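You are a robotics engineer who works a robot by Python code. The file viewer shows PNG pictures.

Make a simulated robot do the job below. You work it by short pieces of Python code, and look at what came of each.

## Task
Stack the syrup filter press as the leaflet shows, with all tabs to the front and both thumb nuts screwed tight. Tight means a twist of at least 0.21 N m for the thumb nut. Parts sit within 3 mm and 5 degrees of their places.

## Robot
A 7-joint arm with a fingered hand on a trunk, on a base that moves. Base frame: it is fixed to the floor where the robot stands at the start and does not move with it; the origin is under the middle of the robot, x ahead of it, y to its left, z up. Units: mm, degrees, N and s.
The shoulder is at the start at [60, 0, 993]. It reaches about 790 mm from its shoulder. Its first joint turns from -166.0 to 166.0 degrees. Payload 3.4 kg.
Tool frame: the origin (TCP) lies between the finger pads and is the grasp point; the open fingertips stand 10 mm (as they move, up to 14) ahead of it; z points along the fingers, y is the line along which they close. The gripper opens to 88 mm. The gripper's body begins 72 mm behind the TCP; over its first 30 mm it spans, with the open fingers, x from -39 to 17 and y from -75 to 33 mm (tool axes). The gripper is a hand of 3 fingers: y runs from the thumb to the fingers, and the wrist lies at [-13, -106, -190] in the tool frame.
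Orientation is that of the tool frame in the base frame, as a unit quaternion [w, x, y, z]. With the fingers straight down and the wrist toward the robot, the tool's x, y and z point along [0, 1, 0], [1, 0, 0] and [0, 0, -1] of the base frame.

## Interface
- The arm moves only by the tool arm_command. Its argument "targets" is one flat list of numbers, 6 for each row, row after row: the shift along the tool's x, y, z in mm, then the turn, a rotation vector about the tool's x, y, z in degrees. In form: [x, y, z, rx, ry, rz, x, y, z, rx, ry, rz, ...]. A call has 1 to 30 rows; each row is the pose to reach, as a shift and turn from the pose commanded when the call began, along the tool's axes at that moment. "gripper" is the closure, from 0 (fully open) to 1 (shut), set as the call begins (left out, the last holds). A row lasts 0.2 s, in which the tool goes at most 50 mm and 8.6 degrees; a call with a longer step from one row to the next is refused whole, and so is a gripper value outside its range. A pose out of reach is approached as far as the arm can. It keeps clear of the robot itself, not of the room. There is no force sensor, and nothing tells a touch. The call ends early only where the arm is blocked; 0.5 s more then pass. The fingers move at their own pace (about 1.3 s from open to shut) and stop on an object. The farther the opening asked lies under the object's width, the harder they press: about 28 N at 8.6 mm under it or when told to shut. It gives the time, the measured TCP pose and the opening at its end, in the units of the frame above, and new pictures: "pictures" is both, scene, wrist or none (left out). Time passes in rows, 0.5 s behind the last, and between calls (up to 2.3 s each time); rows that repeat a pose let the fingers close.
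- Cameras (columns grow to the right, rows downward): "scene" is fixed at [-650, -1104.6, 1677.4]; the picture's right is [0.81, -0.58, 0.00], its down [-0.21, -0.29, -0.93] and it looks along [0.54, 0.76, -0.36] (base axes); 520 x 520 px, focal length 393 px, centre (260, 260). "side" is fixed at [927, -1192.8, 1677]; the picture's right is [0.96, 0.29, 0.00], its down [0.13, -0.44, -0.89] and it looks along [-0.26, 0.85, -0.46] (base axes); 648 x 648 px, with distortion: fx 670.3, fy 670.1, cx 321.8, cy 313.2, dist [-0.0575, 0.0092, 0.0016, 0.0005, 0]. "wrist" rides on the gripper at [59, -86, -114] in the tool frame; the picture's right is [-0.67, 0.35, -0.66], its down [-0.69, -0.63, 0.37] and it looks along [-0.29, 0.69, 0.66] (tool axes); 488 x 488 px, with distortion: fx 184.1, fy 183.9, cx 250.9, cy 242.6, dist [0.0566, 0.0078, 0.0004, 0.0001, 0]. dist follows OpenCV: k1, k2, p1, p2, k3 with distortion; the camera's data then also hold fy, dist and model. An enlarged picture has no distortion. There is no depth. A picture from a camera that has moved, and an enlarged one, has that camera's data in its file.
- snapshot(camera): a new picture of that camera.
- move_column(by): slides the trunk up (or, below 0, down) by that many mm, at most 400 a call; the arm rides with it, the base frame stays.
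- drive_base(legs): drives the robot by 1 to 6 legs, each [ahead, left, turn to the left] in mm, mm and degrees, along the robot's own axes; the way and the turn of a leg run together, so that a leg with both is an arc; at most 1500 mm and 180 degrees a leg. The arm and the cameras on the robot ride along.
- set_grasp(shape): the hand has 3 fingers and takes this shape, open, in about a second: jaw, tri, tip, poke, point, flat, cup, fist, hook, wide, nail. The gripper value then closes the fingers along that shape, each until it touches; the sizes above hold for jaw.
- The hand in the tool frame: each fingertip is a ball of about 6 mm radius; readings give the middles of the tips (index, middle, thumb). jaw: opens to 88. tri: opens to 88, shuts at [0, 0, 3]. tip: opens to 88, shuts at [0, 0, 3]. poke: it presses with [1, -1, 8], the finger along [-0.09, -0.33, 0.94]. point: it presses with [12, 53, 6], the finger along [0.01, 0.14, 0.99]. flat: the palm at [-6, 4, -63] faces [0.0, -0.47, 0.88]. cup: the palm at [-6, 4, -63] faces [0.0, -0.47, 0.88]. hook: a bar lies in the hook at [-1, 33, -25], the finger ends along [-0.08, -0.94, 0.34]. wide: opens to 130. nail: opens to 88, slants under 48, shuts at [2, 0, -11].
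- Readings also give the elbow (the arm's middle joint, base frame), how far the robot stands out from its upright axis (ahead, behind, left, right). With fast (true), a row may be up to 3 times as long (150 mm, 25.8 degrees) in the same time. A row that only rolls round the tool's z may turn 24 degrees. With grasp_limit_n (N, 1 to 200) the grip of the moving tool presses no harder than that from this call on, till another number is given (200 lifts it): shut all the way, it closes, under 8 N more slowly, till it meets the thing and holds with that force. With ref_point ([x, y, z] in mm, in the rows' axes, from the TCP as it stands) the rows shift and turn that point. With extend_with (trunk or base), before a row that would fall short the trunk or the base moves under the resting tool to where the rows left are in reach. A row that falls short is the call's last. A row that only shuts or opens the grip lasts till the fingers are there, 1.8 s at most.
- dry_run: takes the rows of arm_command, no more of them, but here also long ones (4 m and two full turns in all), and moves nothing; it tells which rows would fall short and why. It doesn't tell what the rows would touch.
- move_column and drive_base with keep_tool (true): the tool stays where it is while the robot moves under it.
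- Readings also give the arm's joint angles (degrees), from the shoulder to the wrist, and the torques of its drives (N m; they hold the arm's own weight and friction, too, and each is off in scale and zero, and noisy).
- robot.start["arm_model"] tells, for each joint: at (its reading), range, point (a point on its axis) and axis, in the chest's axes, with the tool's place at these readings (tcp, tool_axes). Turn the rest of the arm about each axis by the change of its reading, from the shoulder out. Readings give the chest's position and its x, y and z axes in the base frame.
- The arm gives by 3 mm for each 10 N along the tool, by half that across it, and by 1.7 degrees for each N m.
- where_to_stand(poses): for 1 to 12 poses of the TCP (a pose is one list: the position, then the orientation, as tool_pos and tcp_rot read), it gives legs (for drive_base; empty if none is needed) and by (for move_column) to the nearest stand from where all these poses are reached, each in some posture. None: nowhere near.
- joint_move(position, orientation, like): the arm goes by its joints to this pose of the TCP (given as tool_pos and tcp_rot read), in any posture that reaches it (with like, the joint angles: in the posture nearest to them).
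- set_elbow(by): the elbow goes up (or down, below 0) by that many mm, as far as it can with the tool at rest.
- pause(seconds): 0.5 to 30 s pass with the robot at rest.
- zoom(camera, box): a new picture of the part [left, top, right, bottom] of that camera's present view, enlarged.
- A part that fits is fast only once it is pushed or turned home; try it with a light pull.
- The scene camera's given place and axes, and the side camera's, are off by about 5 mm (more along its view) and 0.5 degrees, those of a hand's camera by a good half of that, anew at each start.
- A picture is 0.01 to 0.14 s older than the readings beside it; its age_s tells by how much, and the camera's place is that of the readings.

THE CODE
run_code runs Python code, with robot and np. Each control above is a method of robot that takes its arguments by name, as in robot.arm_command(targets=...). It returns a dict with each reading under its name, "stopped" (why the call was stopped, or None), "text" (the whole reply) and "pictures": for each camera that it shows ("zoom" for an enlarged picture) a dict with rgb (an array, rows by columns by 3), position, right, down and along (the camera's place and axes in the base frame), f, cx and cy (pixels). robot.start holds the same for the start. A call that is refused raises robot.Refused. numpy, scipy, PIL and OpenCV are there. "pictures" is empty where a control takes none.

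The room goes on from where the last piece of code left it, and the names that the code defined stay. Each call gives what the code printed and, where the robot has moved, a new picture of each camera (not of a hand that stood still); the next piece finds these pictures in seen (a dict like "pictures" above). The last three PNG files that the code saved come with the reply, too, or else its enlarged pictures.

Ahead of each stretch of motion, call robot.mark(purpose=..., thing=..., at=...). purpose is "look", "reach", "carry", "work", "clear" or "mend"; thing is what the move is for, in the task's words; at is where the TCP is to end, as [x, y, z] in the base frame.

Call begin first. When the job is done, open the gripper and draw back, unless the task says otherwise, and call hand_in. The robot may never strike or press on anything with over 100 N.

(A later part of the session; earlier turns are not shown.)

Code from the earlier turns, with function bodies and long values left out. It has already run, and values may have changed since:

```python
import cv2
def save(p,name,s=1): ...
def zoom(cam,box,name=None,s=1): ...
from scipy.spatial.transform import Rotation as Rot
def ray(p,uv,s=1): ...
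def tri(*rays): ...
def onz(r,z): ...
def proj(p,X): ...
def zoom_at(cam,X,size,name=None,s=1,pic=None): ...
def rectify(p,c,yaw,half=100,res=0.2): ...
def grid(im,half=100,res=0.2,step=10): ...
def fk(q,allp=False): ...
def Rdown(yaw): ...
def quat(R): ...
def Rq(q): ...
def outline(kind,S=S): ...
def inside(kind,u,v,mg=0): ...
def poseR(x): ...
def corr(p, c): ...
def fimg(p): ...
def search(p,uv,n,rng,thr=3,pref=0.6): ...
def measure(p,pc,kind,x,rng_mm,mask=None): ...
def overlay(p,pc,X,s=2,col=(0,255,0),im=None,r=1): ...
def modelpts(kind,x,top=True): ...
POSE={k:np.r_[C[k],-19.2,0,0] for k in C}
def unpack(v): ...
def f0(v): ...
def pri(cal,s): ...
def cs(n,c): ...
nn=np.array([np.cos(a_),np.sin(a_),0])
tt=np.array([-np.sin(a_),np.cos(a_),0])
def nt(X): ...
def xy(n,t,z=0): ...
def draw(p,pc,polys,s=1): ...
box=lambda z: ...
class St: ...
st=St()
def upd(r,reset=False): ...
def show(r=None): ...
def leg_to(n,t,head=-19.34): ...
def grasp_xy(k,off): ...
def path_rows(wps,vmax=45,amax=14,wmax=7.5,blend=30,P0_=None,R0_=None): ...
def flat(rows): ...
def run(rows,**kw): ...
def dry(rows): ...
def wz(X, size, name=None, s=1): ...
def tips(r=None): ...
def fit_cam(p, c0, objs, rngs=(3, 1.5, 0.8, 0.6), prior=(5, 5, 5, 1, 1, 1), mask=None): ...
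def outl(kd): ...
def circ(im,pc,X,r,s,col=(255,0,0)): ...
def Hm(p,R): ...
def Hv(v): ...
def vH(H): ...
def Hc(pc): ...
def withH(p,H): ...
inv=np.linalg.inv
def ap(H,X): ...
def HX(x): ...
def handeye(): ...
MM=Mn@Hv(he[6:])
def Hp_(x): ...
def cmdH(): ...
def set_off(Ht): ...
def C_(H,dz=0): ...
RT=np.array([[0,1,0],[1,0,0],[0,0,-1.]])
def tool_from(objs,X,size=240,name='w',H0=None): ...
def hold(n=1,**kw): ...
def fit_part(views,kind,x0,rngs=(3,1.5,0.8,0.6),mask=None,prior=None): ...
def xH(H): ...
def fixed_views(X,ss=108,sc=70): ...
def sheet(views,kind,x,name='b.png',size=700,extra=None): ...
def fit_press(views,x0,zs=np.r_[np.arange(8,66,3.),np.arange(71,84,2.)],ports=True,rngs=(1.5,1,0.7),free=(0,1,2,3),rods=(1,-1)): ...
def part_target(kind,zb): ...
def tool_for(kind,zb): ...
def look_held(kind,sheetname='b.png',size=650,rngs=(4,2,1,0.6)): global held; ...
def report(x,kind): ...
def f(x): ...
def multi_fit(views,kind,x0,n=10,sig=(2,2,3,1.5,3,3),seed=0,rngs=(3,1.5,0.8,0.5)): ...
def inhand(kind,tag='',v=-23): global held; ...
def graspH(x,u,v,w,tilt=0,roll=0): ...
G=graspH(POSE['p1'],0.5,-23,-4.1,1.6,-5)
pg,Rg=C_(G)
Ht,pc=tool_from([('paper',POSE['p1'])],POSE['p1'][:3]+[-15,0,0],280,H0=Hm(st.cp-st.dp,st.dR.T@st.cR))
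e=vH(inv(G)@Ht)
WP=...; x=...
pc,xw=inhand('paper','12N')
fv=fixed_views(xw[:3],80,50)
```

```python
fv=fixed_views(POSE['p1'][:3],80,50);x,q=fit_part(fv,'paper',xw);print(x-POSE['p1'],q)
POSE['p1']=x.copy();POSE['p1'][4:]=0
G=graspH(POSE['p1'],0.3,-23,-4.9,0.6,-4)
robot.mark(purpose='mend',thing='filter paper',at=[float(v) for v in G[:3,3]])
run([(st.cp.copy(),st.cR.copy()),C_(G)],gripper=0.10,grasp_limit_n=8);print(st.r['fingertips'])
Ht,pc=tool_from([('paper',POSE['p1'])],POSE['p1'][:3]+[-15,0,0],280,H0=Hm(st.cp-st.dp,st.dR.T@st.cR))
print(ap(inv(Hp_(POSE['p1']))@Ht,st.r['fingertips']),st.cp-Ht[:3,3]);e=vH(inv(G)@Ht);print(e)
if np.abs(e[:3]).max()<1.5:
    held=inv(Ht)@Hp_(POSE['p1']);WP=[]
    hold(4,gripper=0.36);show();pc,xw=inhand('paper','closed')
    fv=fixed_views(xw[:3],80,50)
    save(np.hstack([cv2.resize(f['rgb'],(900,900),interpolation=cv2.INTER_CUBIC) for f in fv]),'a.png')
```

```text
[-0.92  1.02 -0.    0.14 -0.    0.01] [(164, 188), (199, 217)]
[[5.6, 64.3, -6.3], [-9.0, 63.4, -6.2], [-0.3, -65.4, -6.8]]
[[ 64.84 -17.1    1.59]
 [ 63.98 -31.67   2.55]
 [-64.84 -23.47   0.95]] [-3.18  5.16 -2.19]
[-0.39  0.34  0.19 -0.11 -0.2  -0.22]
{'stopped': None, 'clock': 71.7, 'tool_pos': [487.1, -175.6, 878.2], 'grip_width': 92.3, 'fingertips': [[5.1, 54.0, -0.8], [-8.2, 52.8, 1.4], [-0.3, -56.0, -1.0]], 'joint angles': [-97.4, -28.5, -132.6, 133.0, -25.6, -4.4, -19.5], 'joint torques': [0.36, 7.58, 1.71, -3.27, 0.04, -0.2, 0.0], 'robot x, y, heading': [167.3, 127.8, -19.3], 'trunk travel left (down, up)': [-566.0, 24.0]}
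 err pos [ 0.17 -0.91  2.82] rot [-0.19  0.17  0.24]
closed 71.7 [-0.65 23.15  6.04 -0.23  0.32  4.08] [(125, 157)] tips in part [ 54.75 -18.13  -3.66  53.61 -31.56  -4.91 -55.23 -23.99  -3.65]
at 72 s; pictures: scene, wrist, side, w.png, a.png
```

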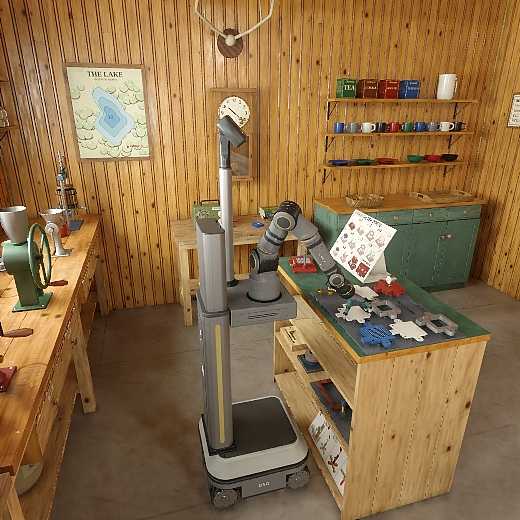

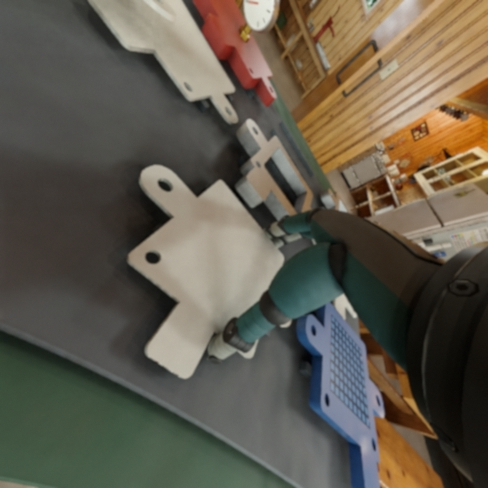

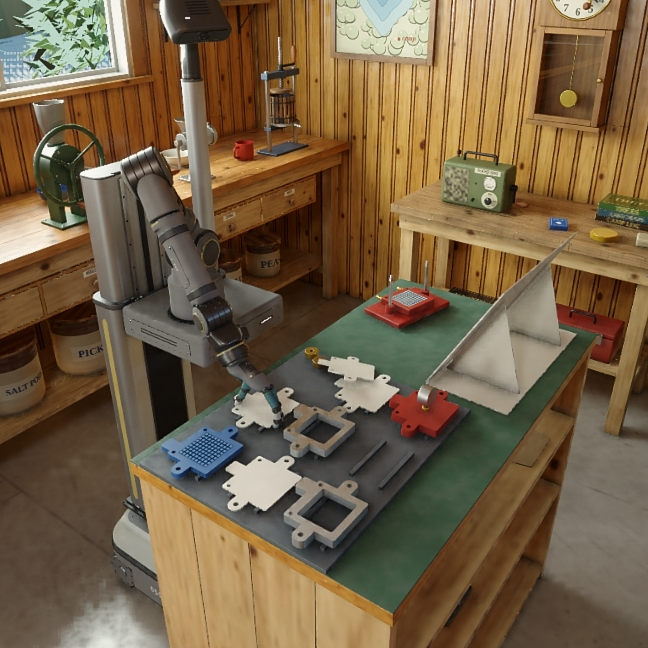

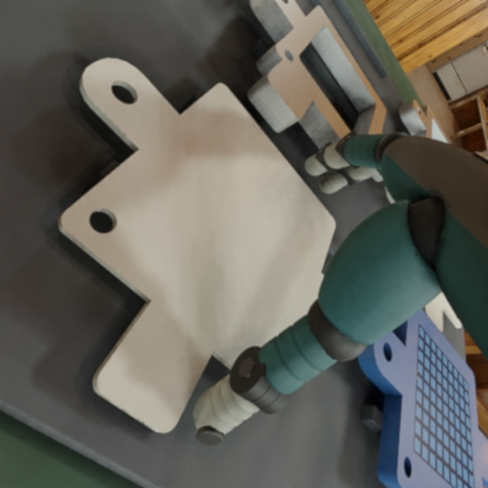

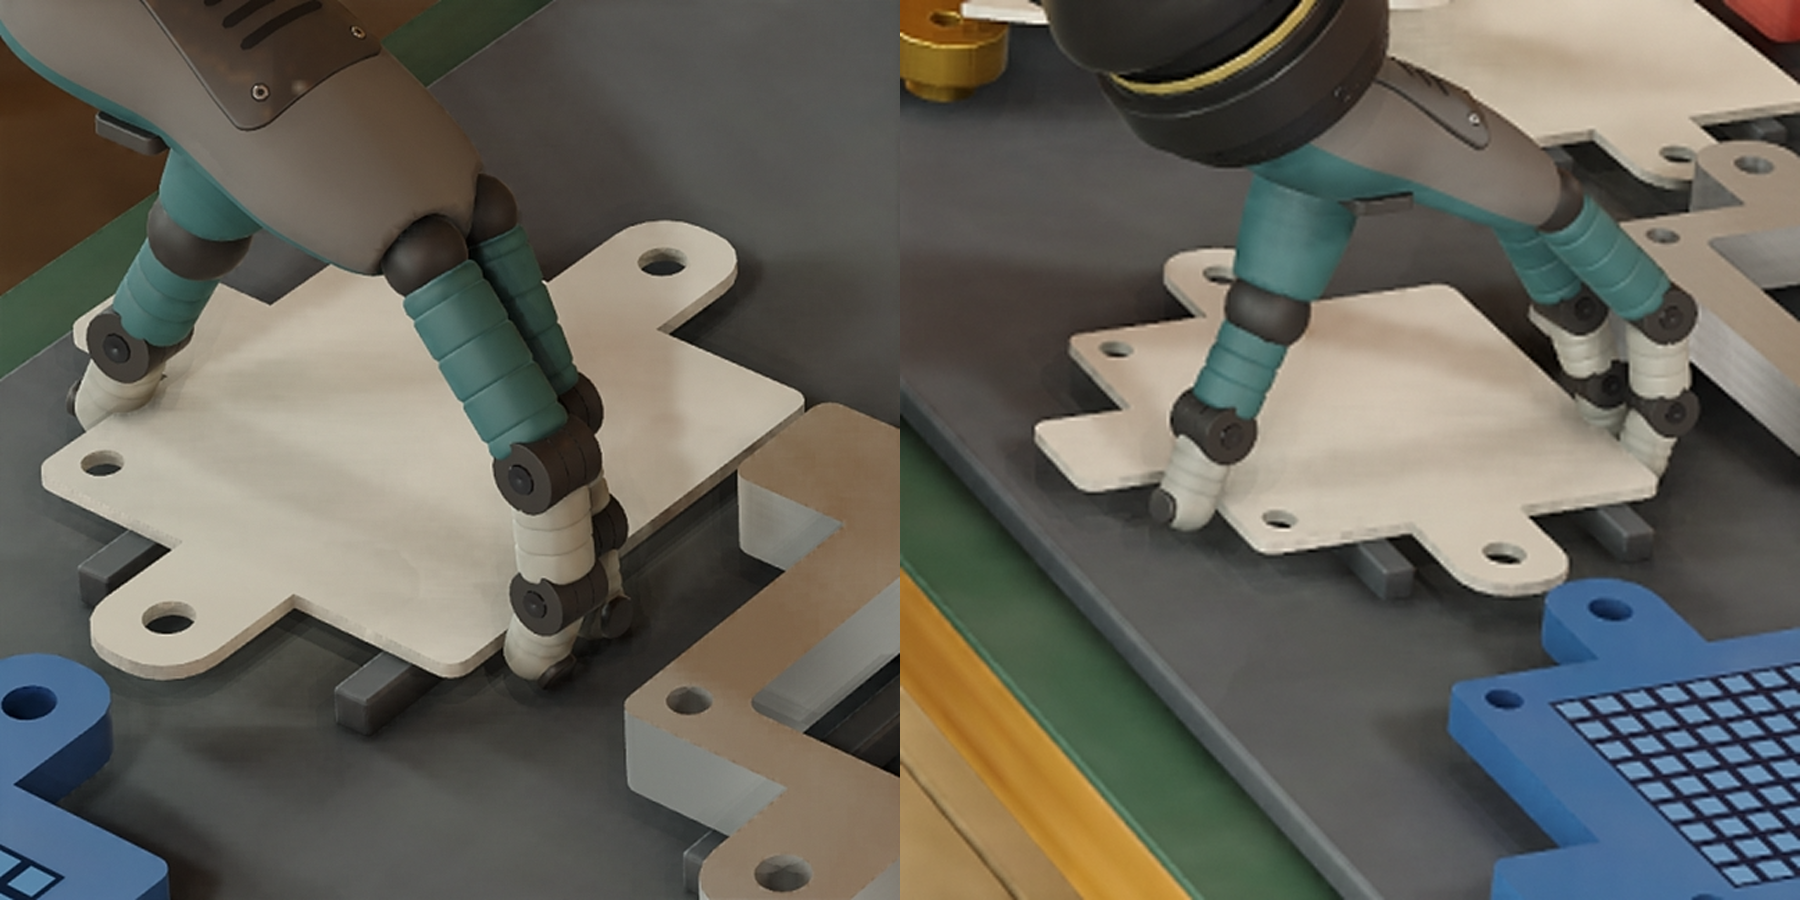

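```python
set_off(Ht)
robot.mark(purpose='carry',thing='filter paper',at=[float(v) for v in tool_for('paper',0)[:3,3]])
run(path_rows([(st.cp+[0,0,14],None)],amax=7));pc,xw=inhand('paper','lifted')
tp=ap(inv(held),st.r['fingertips'])
if tp[2,2]<-2.3:
    for i in range(2):
        upd(robot.pause(seconds=1.2));pc,xw=inhand('paper','wait')
        if ap(inv(held),st.r['fingertips'])[2,2]>-2: break
fv=fixed_views(xw[:3],80,50);x,q=multi_fit(fv,'paper',xw,n=3);print(x-POSE['p1'],q)
save(np.hstack([cv2.resize(f['rgb'],(900,900),interpolation=cv2.INTER_CUBIC) for f in fv]),'a.png');show()
```

```text
lifted 72.7 [ 1.12 24.28  0.71 -3.15 -2.02  2.41] [(38, 53)] tips in part [ 41.9  -17.11  -4.88  47.48 -31.23  -4.58 -38.66 -26.54  -2.03]
[ 0.16 -0.05  7.71 -2.84 -2.08 -1.66] [(30, 65), (32, 73)]
{'stopped': None, 'clock': 72.7, 'tool_pos': [487.6, -176.2, 890.8], 'grip_width': 78.7, 'fingertips': [[5.1, 42.2, 3.4], [-9.3, 47.0, 3.5], [0.0, -38.8, 3.8]], 'joint angles': [-92.5, -27.1, -127.2, 133.2, -26.0, -1.9, -18.8], 'joint torques': [1.12, 7.65, 2.08, -3.44, 0.01, -0.39, 0.0], 'robot x, y, heading': [167.3, 127.8, -19.3], 'trunk travel left (down, up)': [-566.0, 24.0]}
 err pos [ 0.67 -1.51  1.42] rot [-0.35  0.19  0.24]
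at 73 s; pictures: scene, wrist, side, a.png
```

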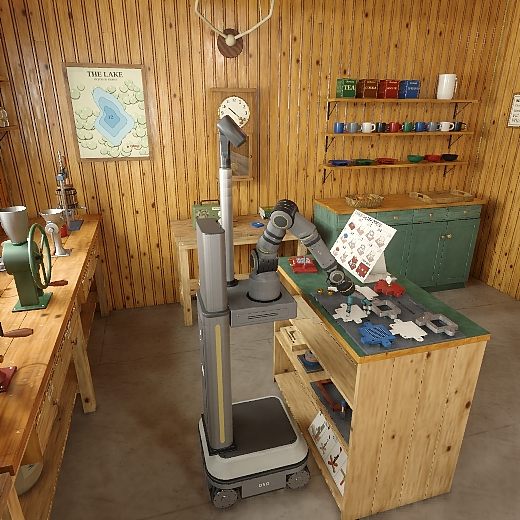

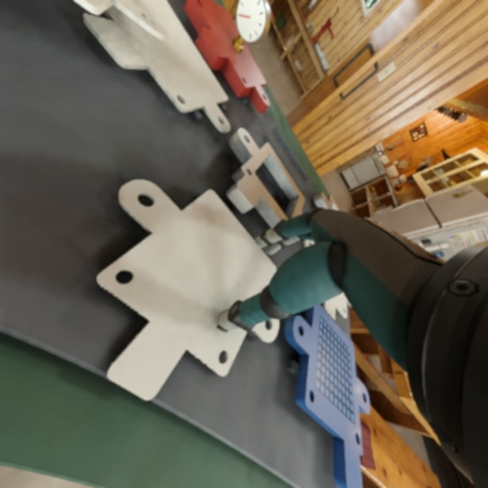

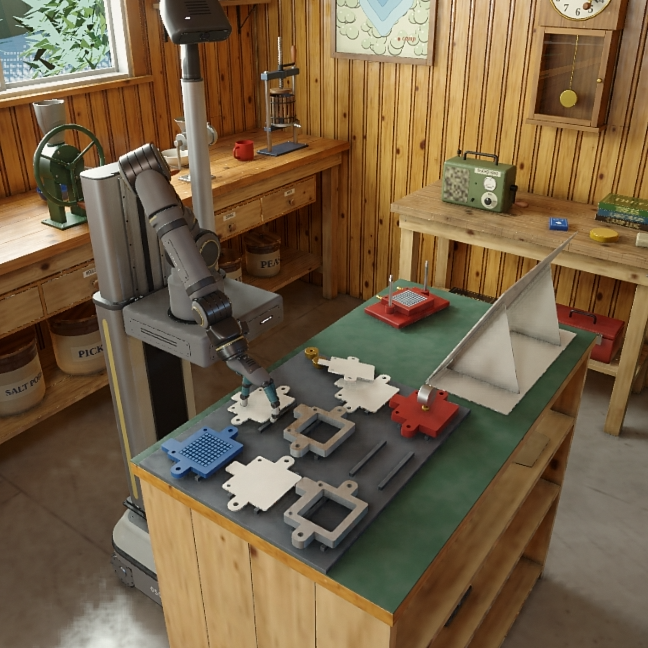

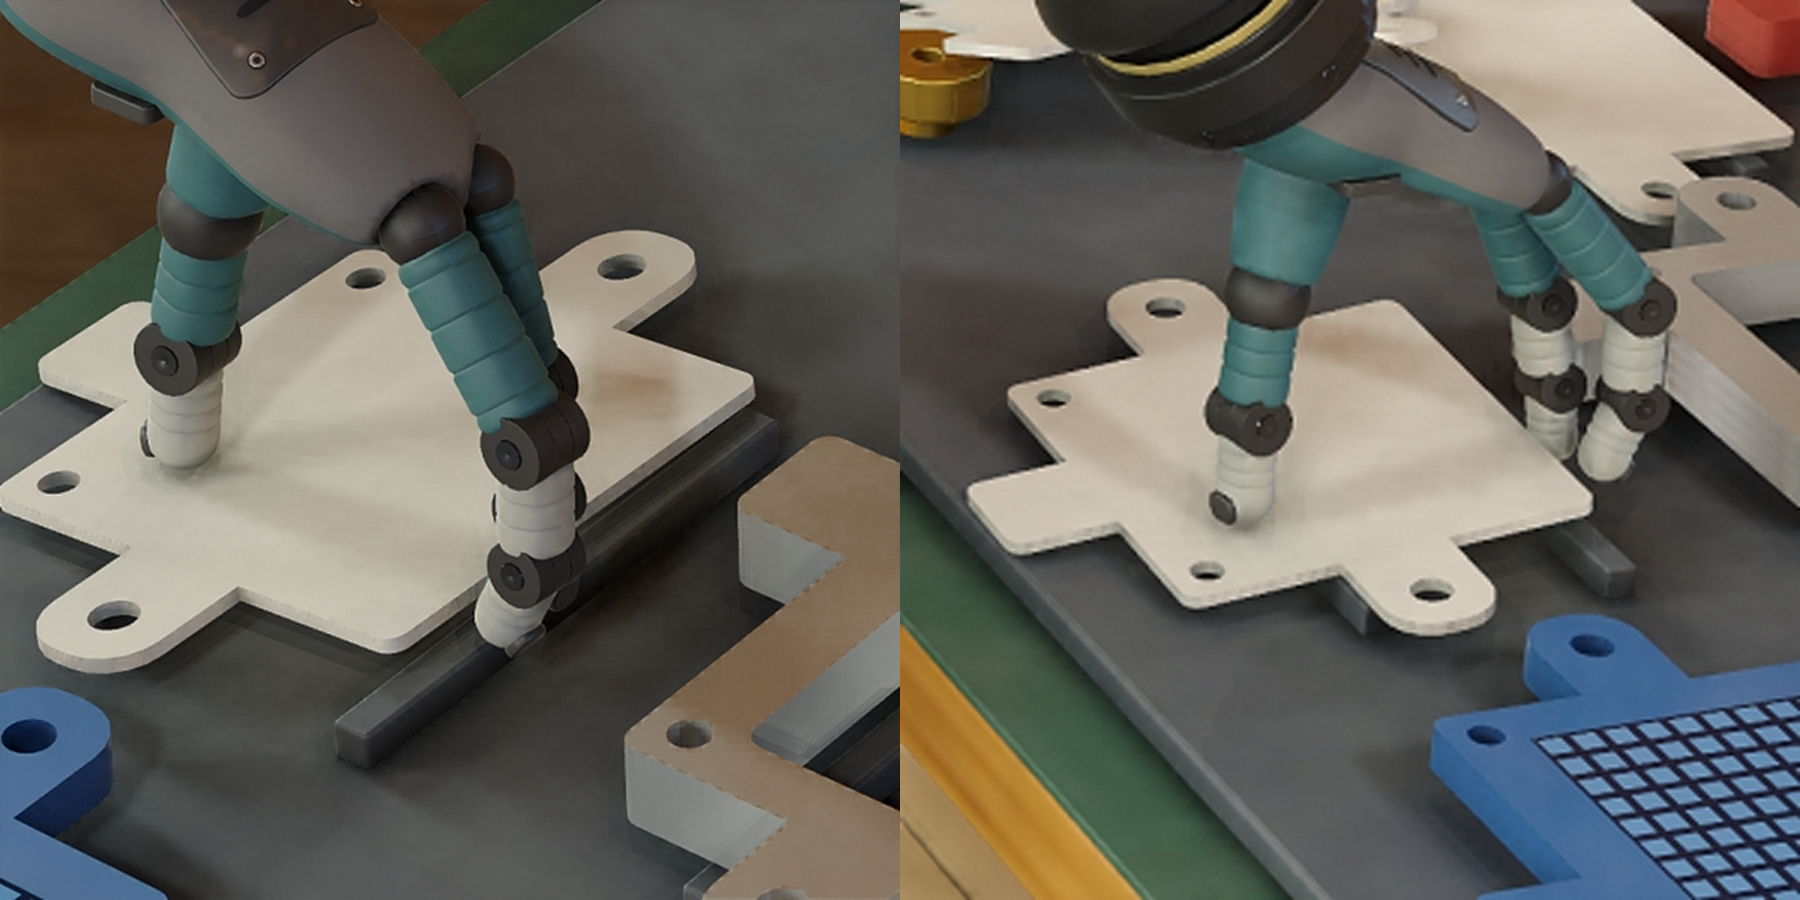

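```python
robot.mark(purpose='mend',thing='filter paper',at=[float(v) for v in xy(442,20,882)])
run(path_rows([(st.cp+[0,0,28],None)],amax=8))
upd(robot.set_grasp(shape='jaw'));show()
x0=POSE['p1'].copy();x0[:3]+=-18*nn+2*tt
fv=fixed_views(x0[:3],90,60)
x,q=multi_fit(fv,'paper',x0,n=16,sig=(3,3,1,2,3,0.5));print(x,nt(x[:3]),q)
sheet(fv,'paper',x,'b4.png',900)
```

```text
{'stopped': None, 'clock': 74.8, 'tool_pos': [487.1, -176.5, 916.9], 'grip_width': 80.0, 'fingertips': [[4.1, 49.0, 1.7], [-8.7, 49.5, 3.9], [-0.6, -49.9, 0.7]], 'joint angles': [-81.4, -25.4, -115.0, 133.4, -25.5, 3.5, -18.5], 'joint torques': [0.74, 6.21, 2.01, -4.1, 0.07, -0.48, -0.01], 'robot x, y, heading': [167.3, 127.8, -19.3], 'trunk travel left (down, up)': [-566.0, 24.0]}
 err pos [ 0.17 -1.81 -0.48] rot [-0.37  0.03  0.24]
[ 485.16 -152.76  882.7   -21.36   -0.03   -0.02] [508.37  16.53 882.7 ] [(200, 213), (208, 221)]
at 75 s; pictures: scene, wrist, side, b4.png
```

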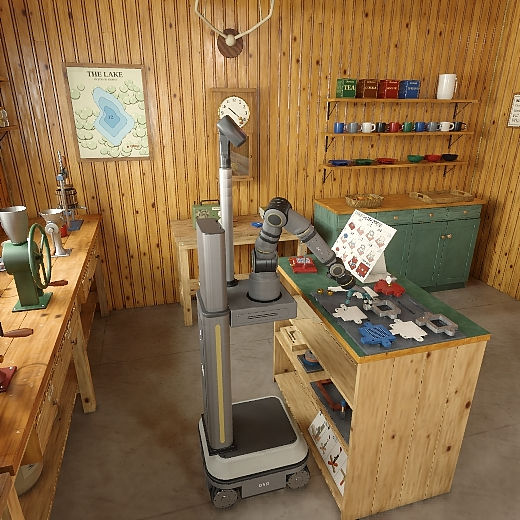

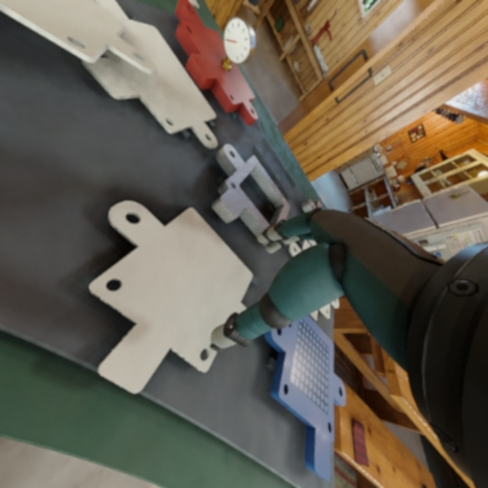

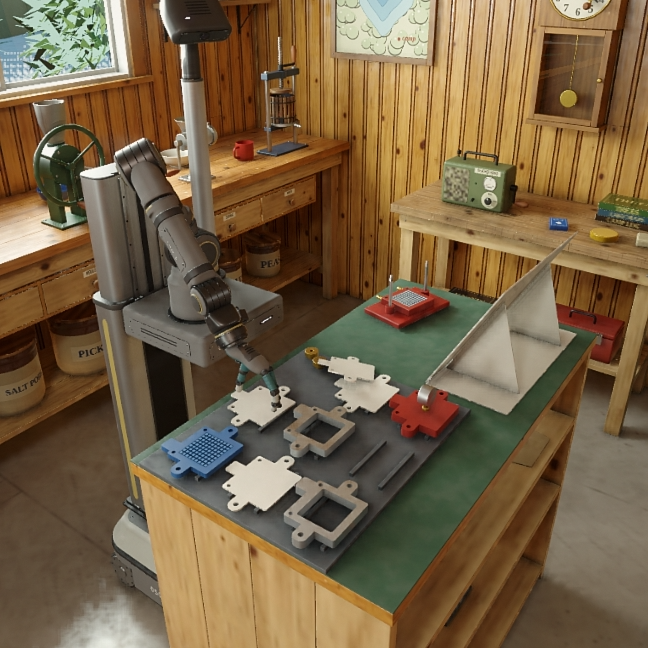

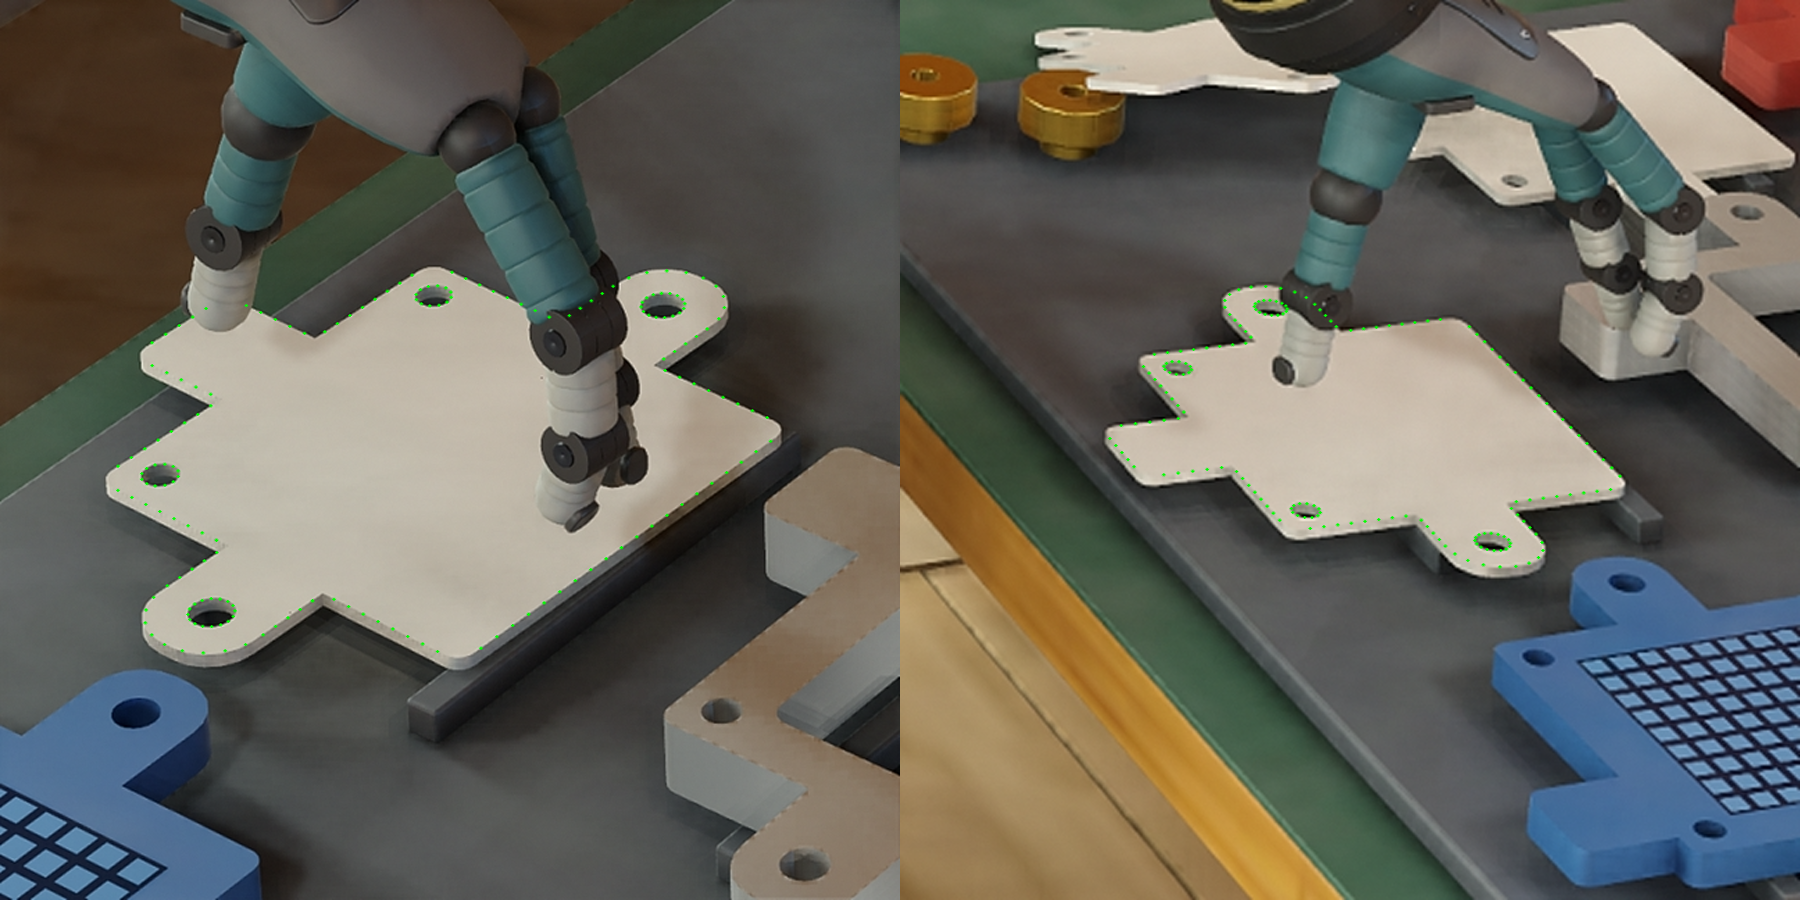

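```python
POSE['p1']=x.copy();POSE['p1'][4:]=0
def tabH(x,u,v,w,pitch=0,roll=0,yaw=90): return Hp_(x)@Hm([u,v,w],Rot.from_euler('zyx',[yaw,pitch,roll],degrees=True).as_matrix()@RT)
G=tabH(POSE['p1'],-64.8,0,5)
st.dp=np.array([-2.5,4.7,-2]);st.dR=np.eye(3)
pg,Rg=C_(G,14)
rows=path_rows([(pg+[0,0,14],Rg),(pg,Rg)],blend=10)
dry(rows)
Hh=tabH(xH(part_target('paper',95)),-64.8,0,5)
dry([C_(Hh)])
```

```text
every row is in reach
fingertips at the last pose, as now bent (base frame): [[437.0, -77.0, 898.0], [450.0, -82.0, 897.0], [405.0, -172.0, 899.0]]
every row is in reach
fingertips at the last pose, as now bent (base frame): [[656.0, 467.0, 997.0], [668.0, 459.0, 996.0], [607.0, 380.0, 998.0]]
at 75 s; pictures: scene, wrist, side
```

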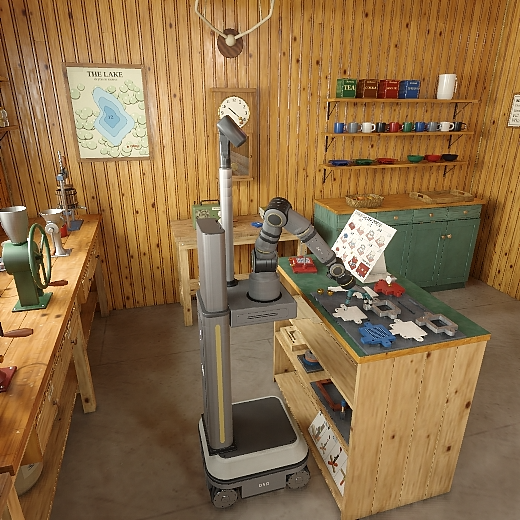

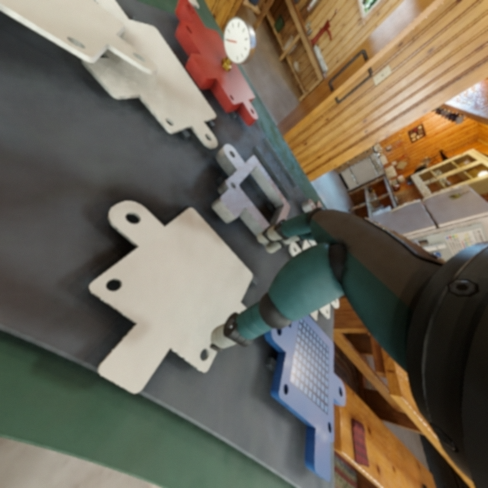

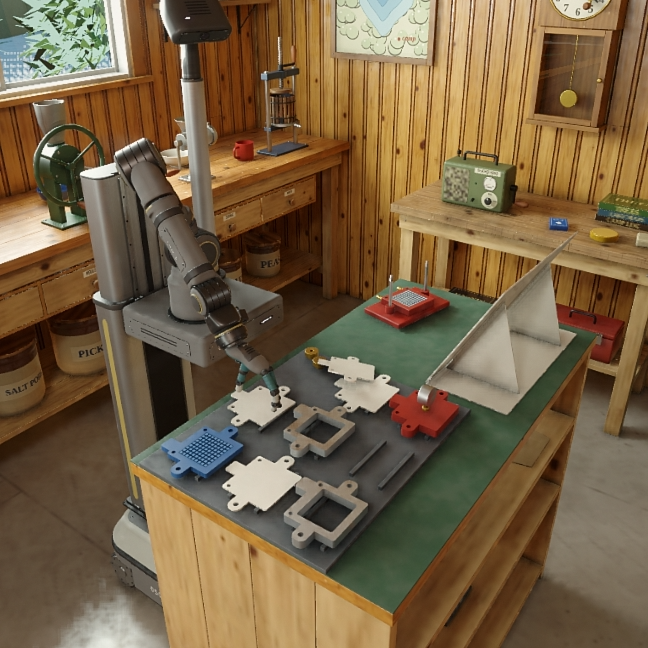

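```python
run(rows,gripper=0.58,grasp_limit_n=200);show()
Ht,pc=tool_from([('paper',POSE['p1'])],POSE['p1'][:3]-25*nn,280,H0=Hm(st.cp-st.dp,st.dR.T@st.cR))
print(ap(inv(Hp_(POSE['p1']))@Ht,st.r['fingertips']),st.cp-Ht[:3,3],vH(inv(G)@Ht))
save(overlay(pc,pc,modelpts('paper',POSE['p1']),2),'b.png')
fv=fixed_views(Ht[:3,3]+[0,0,15],70,45)
T=ap(Ht,st.r['fingertips']);ims=[]
for f in fv:
    s=900/f['rgb'].shape[0];im=overlay(f,f,T,s)
    for t in T: circ(im,f,t,5.5,s)
    ims.append(im)
save(np.hstack(ims),'a.png')
```

```text
{'stopped': None, 'clock': 78.4, 'tool_pos': [422.2, -125.1, 899.3], 'grip_width': 37.4, 'fingertips': [[5.4, 24.0, 3.2], [-9.2, 23.9, 2.6], [-1.2, -25.2, 2.0]], 'joint angles': [-76.4, -69.8, -101.9, 112.5, -36.0, 72.0, -96.1], 'joint torques': [0.85, 9.55, 4.15, -1.9, 0.46, 0.08, 0.05], 'robot x, y, heading': [167.3, 127.8, -19.3], 'trunk travel left (down, up)': [-566.0, 24.0]}
 err pos [-0.11 -0.65 -0.4 ] rot [ 0.04  0.23 -0.09]
[[-70.03  24.55  14.09]
 [-55.43  24.46  14.69]
 [-63.39 -24.65  15.24]] [-2.88  4.25 -0.27] [ -0.19   0.55 -12.27  -0.05  -0.02  -0.04]
at 78 s; pictures: scene, wrist, side, w.png, b.png, a.png
```

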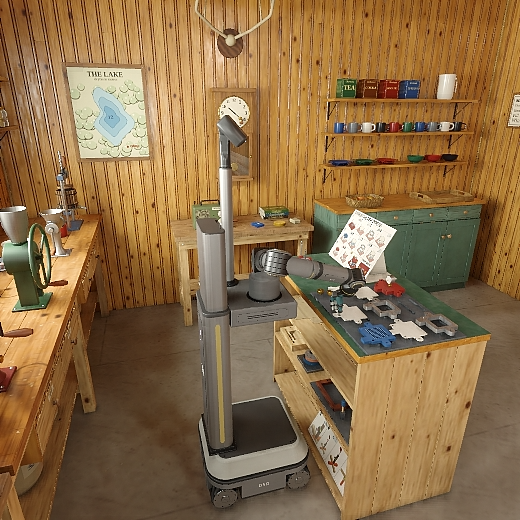

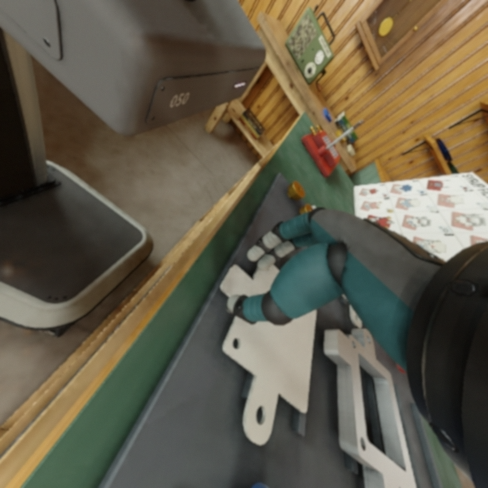

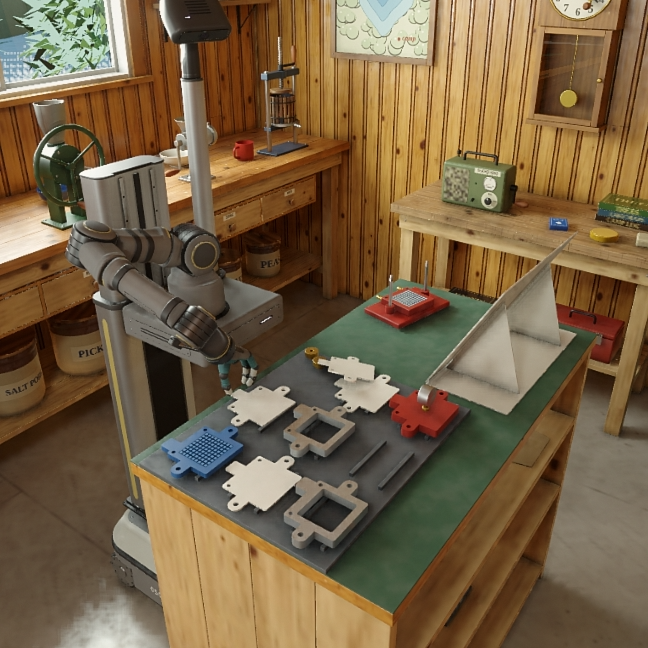

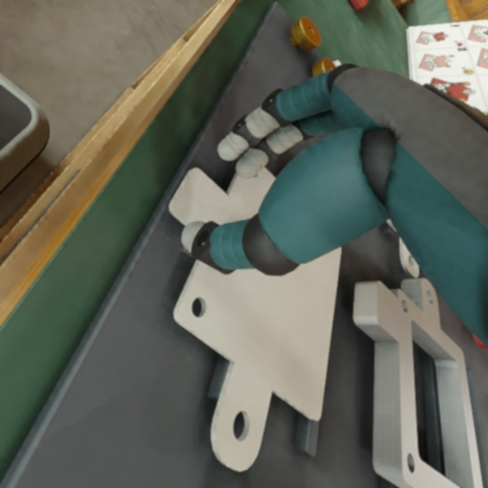

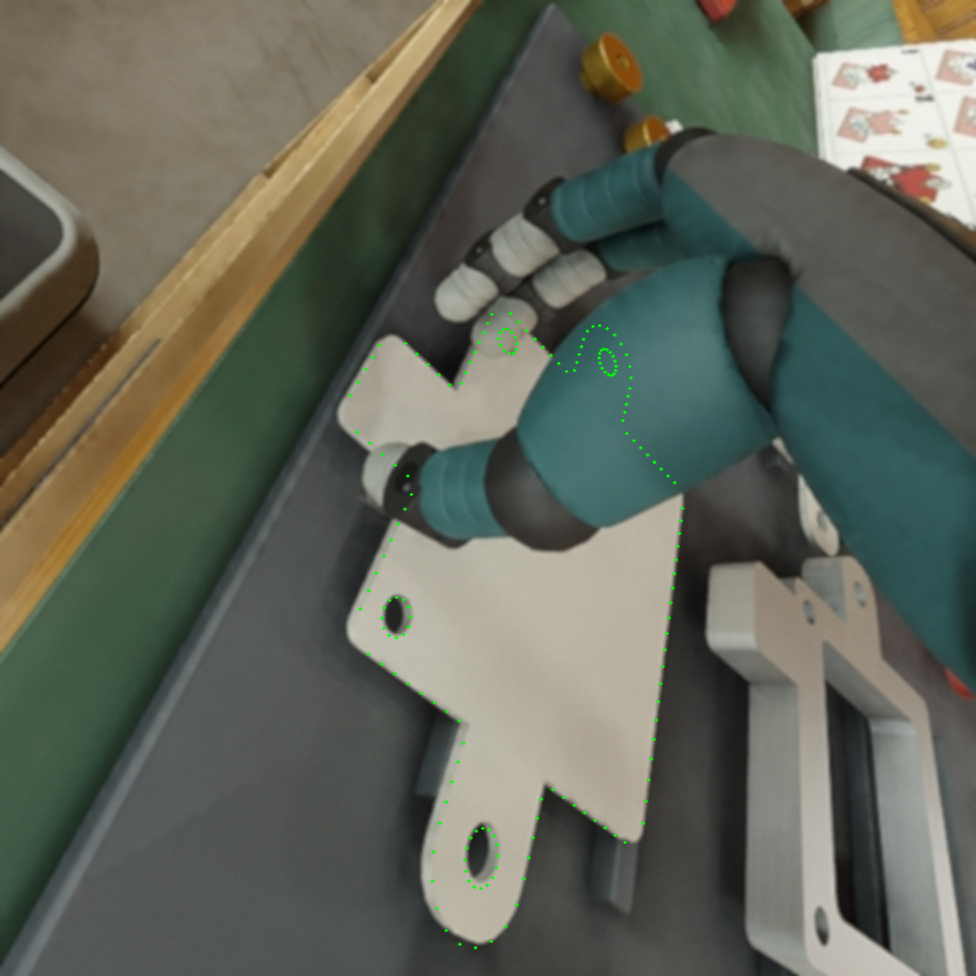

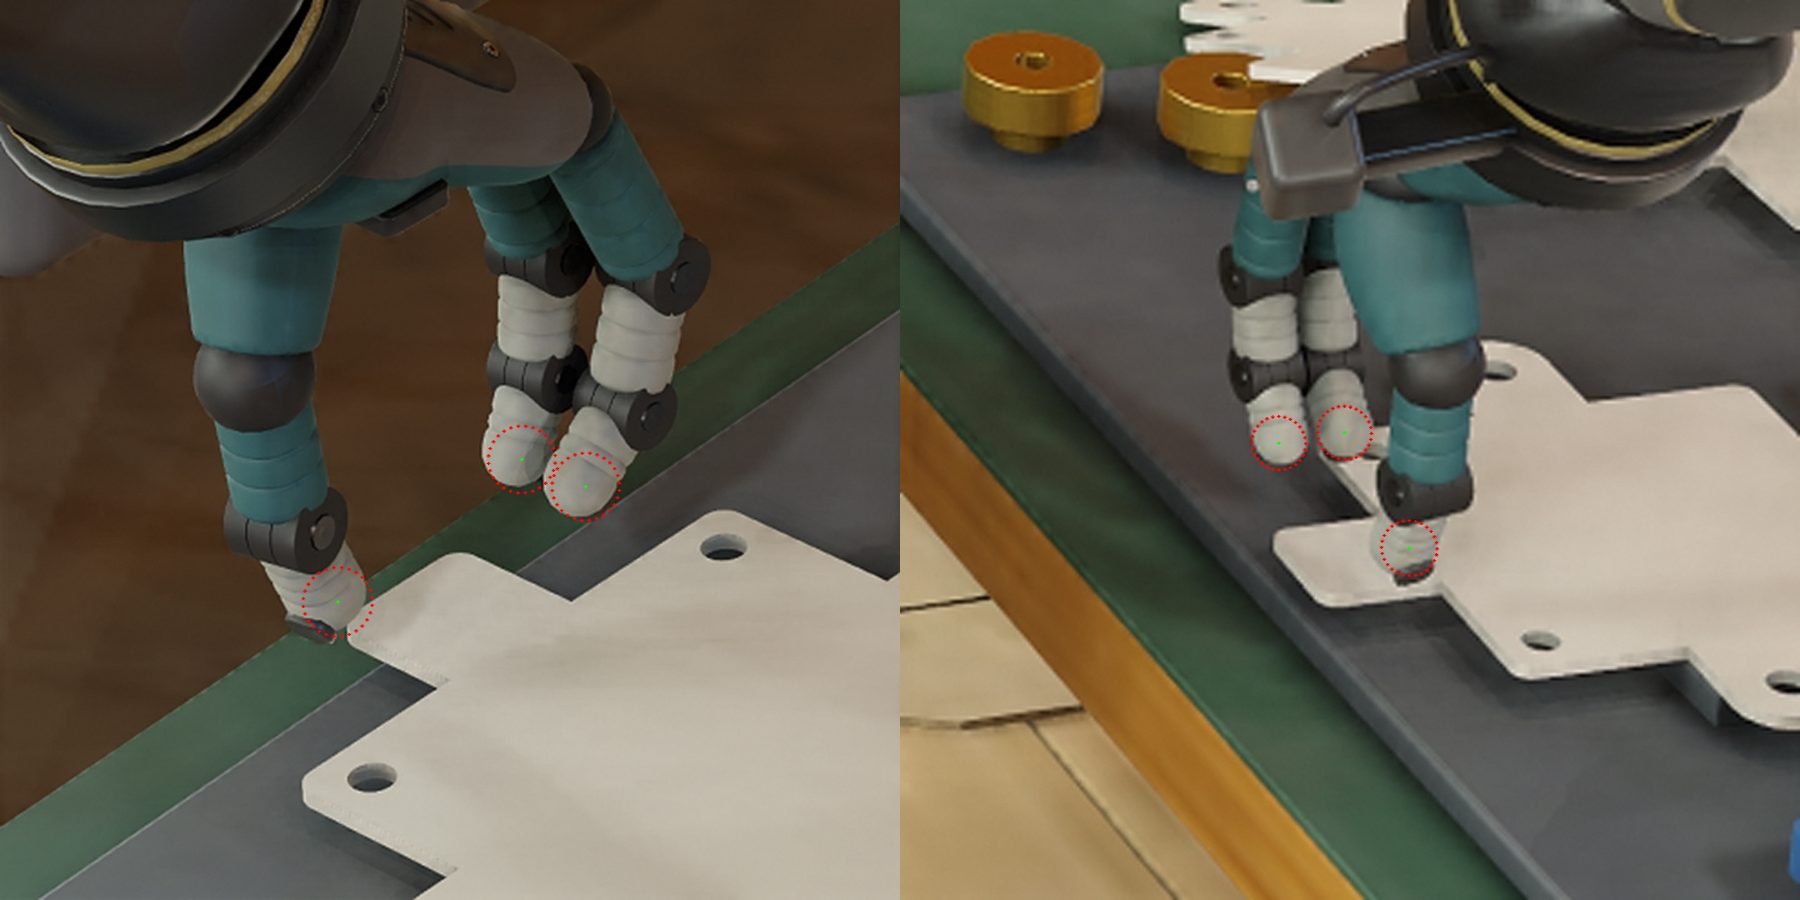

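```python
def tool_by(kind,xpart,n=8,box=None,name=None):
    H0=Hm(st.cp-st.dp,st.dR.T@st.cR)
    p=zoom('wrist',box) if box else wz(xpart[:3],280)
    pc=withH(p,H0@MM);xw,q=multi_fit([pc],kind,xpart,n=n,sig=(1.5,1.5,1.5,0.7,0.7,0.7))
    Ht=Hp_(xpart)@inv(Hp_(xw))@H0;pc=withH(p,Ht@MM)
    if name: save(overlay(pc,pc,modelpts(kind,xpart),2),name)
    print('fit',q,'offset',st.cp-Ht[:3,3],np.degrees(Rot.from_matrix(st.cR@Ht[:3,:3].T).as_rotvec()))
    return Ht,pc
BT=[170,200,420,450]
Ht,pc=tool_by('paper',POSE['p1'],12,BT,'b.png')
print(ap(inv(Hp_(POSE['p1']))@Ht,st.r['fingertips']))
fv=fixed_views(Ht[:3,3]+[0,0,0],40,27)
T=ap(Ht,st.r['fingertips']);ims=[]
for f in fv+[withH(wz(Ht[:3,3],110),Ht@MM)]:
    s=660/f['rgb'].shape[0];im=overlay(f,f,T,s)
    for t in T: circ(im,f,t,5.5,s)
    ims.append(im)
save(np.hstack(ims),'a.png')
```

```text
fit [(98, 123)] offset [-2.99  4.19 -0.15] [-0.04  0.08  0.  ]
[[-69.93  24.66  13.97]
 [-55.33  24.56  14.58]
 [-63.33 -24.54  15.12]]
at 78 s; pictures: b.png, a.png
```

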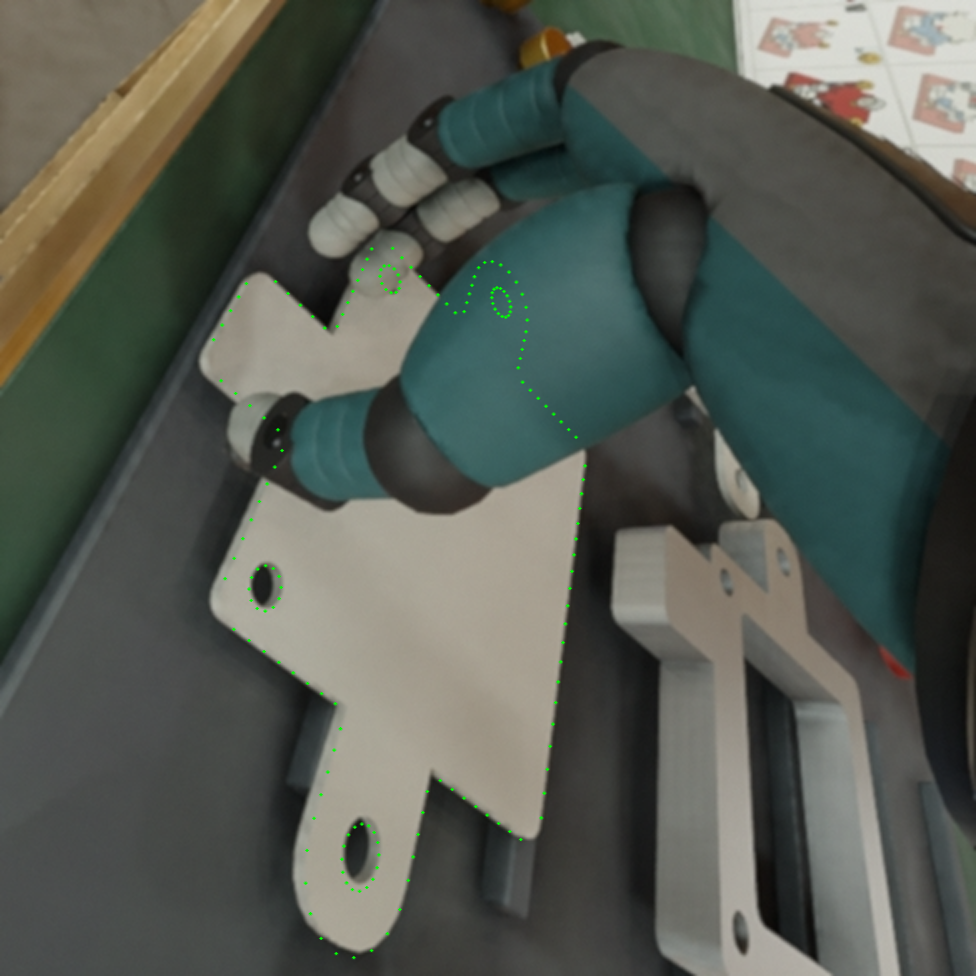

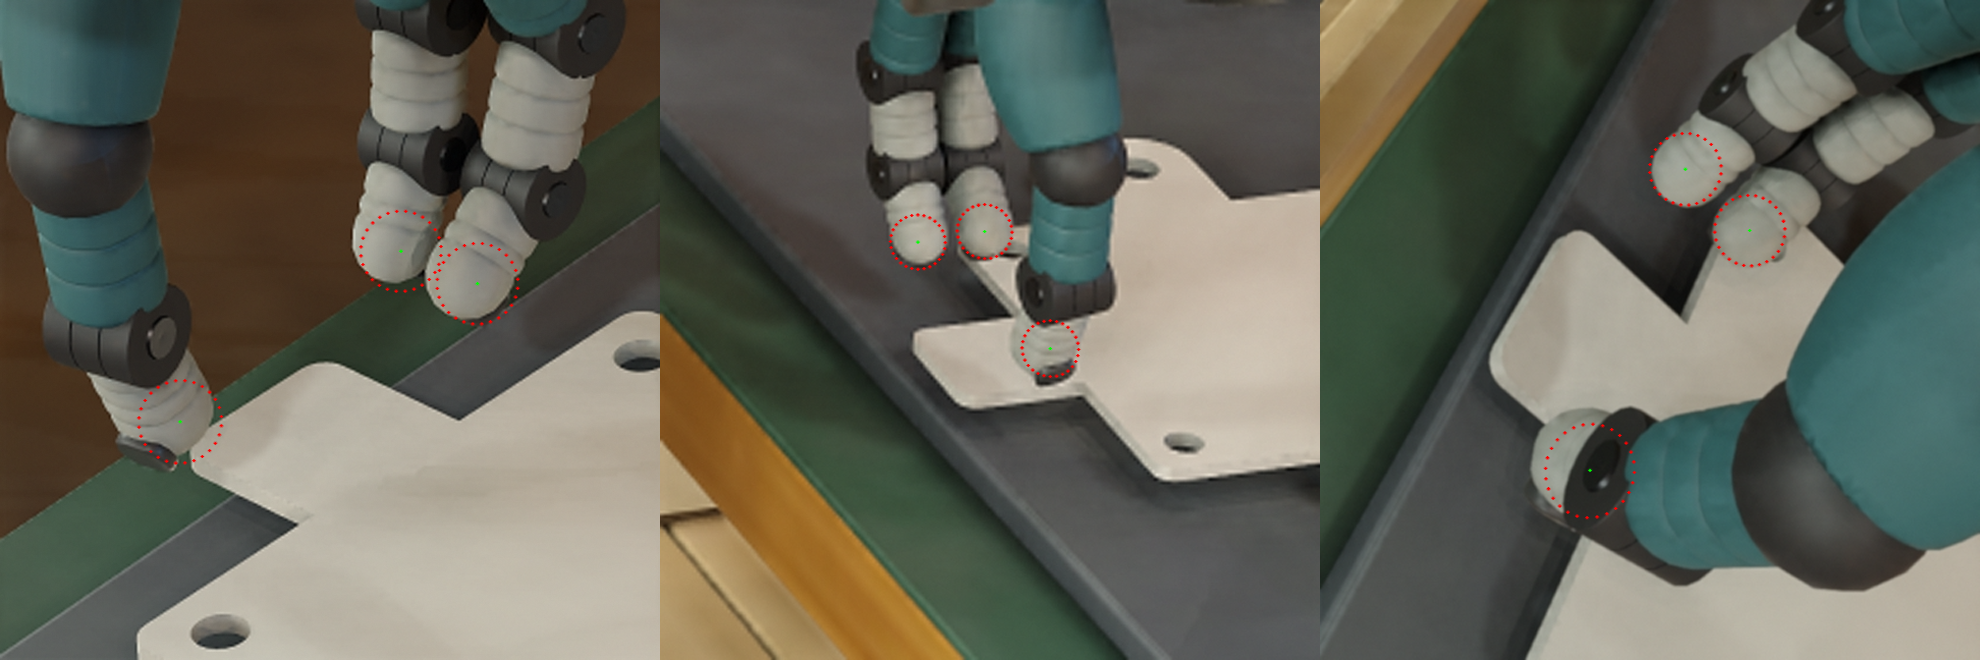

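```python
set_off(Ht);st.dR=np.eye(3)
G=tabH(POSE['p1'],-65.0,0.2,0.5)
run(path_rows([C_(G)],amax=6))
hold(3,gripper=0.85,grasp_limit_n=15);show()
def look2(kind,x0,tag='',n=5,sig=(1,1,1.5,1,2,2),ss=80,sc=50,name='a.png'):
    global held
    fv=fixed_views(x0[:3]-10*nn,ss,sc);x,q=multi_fit(fv,kind,x0,n=n,sig=sig)
    H0=Hm(st.cp-st.dp,st.dR.T@st.cR);held=inv(H0)@Hp_(x)
    print(tag,st.r['clock'],x,q,'tips',ap(inv(held),st.r['fingertips']).ravel())
    if name: sheet(fv,kind,x,name,900)
    return x,fv
x,fv=look2('paper',POSE['p1'],'closed');print(x-POSE['p1'])
```

```text
{'stopped': None, 'clock': 81.0, 'tool_pos': [421.6, -125.5, 882.8], 'grip_width': 11.0, 'fingertips': [[4.9, 12.0, 4.0], [-9.0, 12.8, 4.2], [-0.4, -12.1, 3.3]], 'joint angles': [-77.7, -68.3, -105.7, 112.4, -34.9, 69.2, -98.6], 'joint torques': [0.79, 9.89, 4.18, -2.12, 0.53, 0.23, -0.01], 'robot x, y, heading': [167.3, 127.8, -19.3], 'trunk travel left (down, up)': [-566.0, 24.0]}
 err pos [-0.11 -0.79 -0.25] rot [ 0.06  0.34 -0.2 ]
closed 81.0 [ 486.12 -152.53  880.91  -21.97   -1.05    0.44] [(45, 100), (45, 92)] tips [-70.85  10.88  -0.5  -56.97  11.83  -0.96 -65.29 -13.15   0.28]
[ 0.97  0.23 -1.79 -0.6  -1.05  0.44]
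at 81 s; pictures: scene, wrist, side, a.png
```

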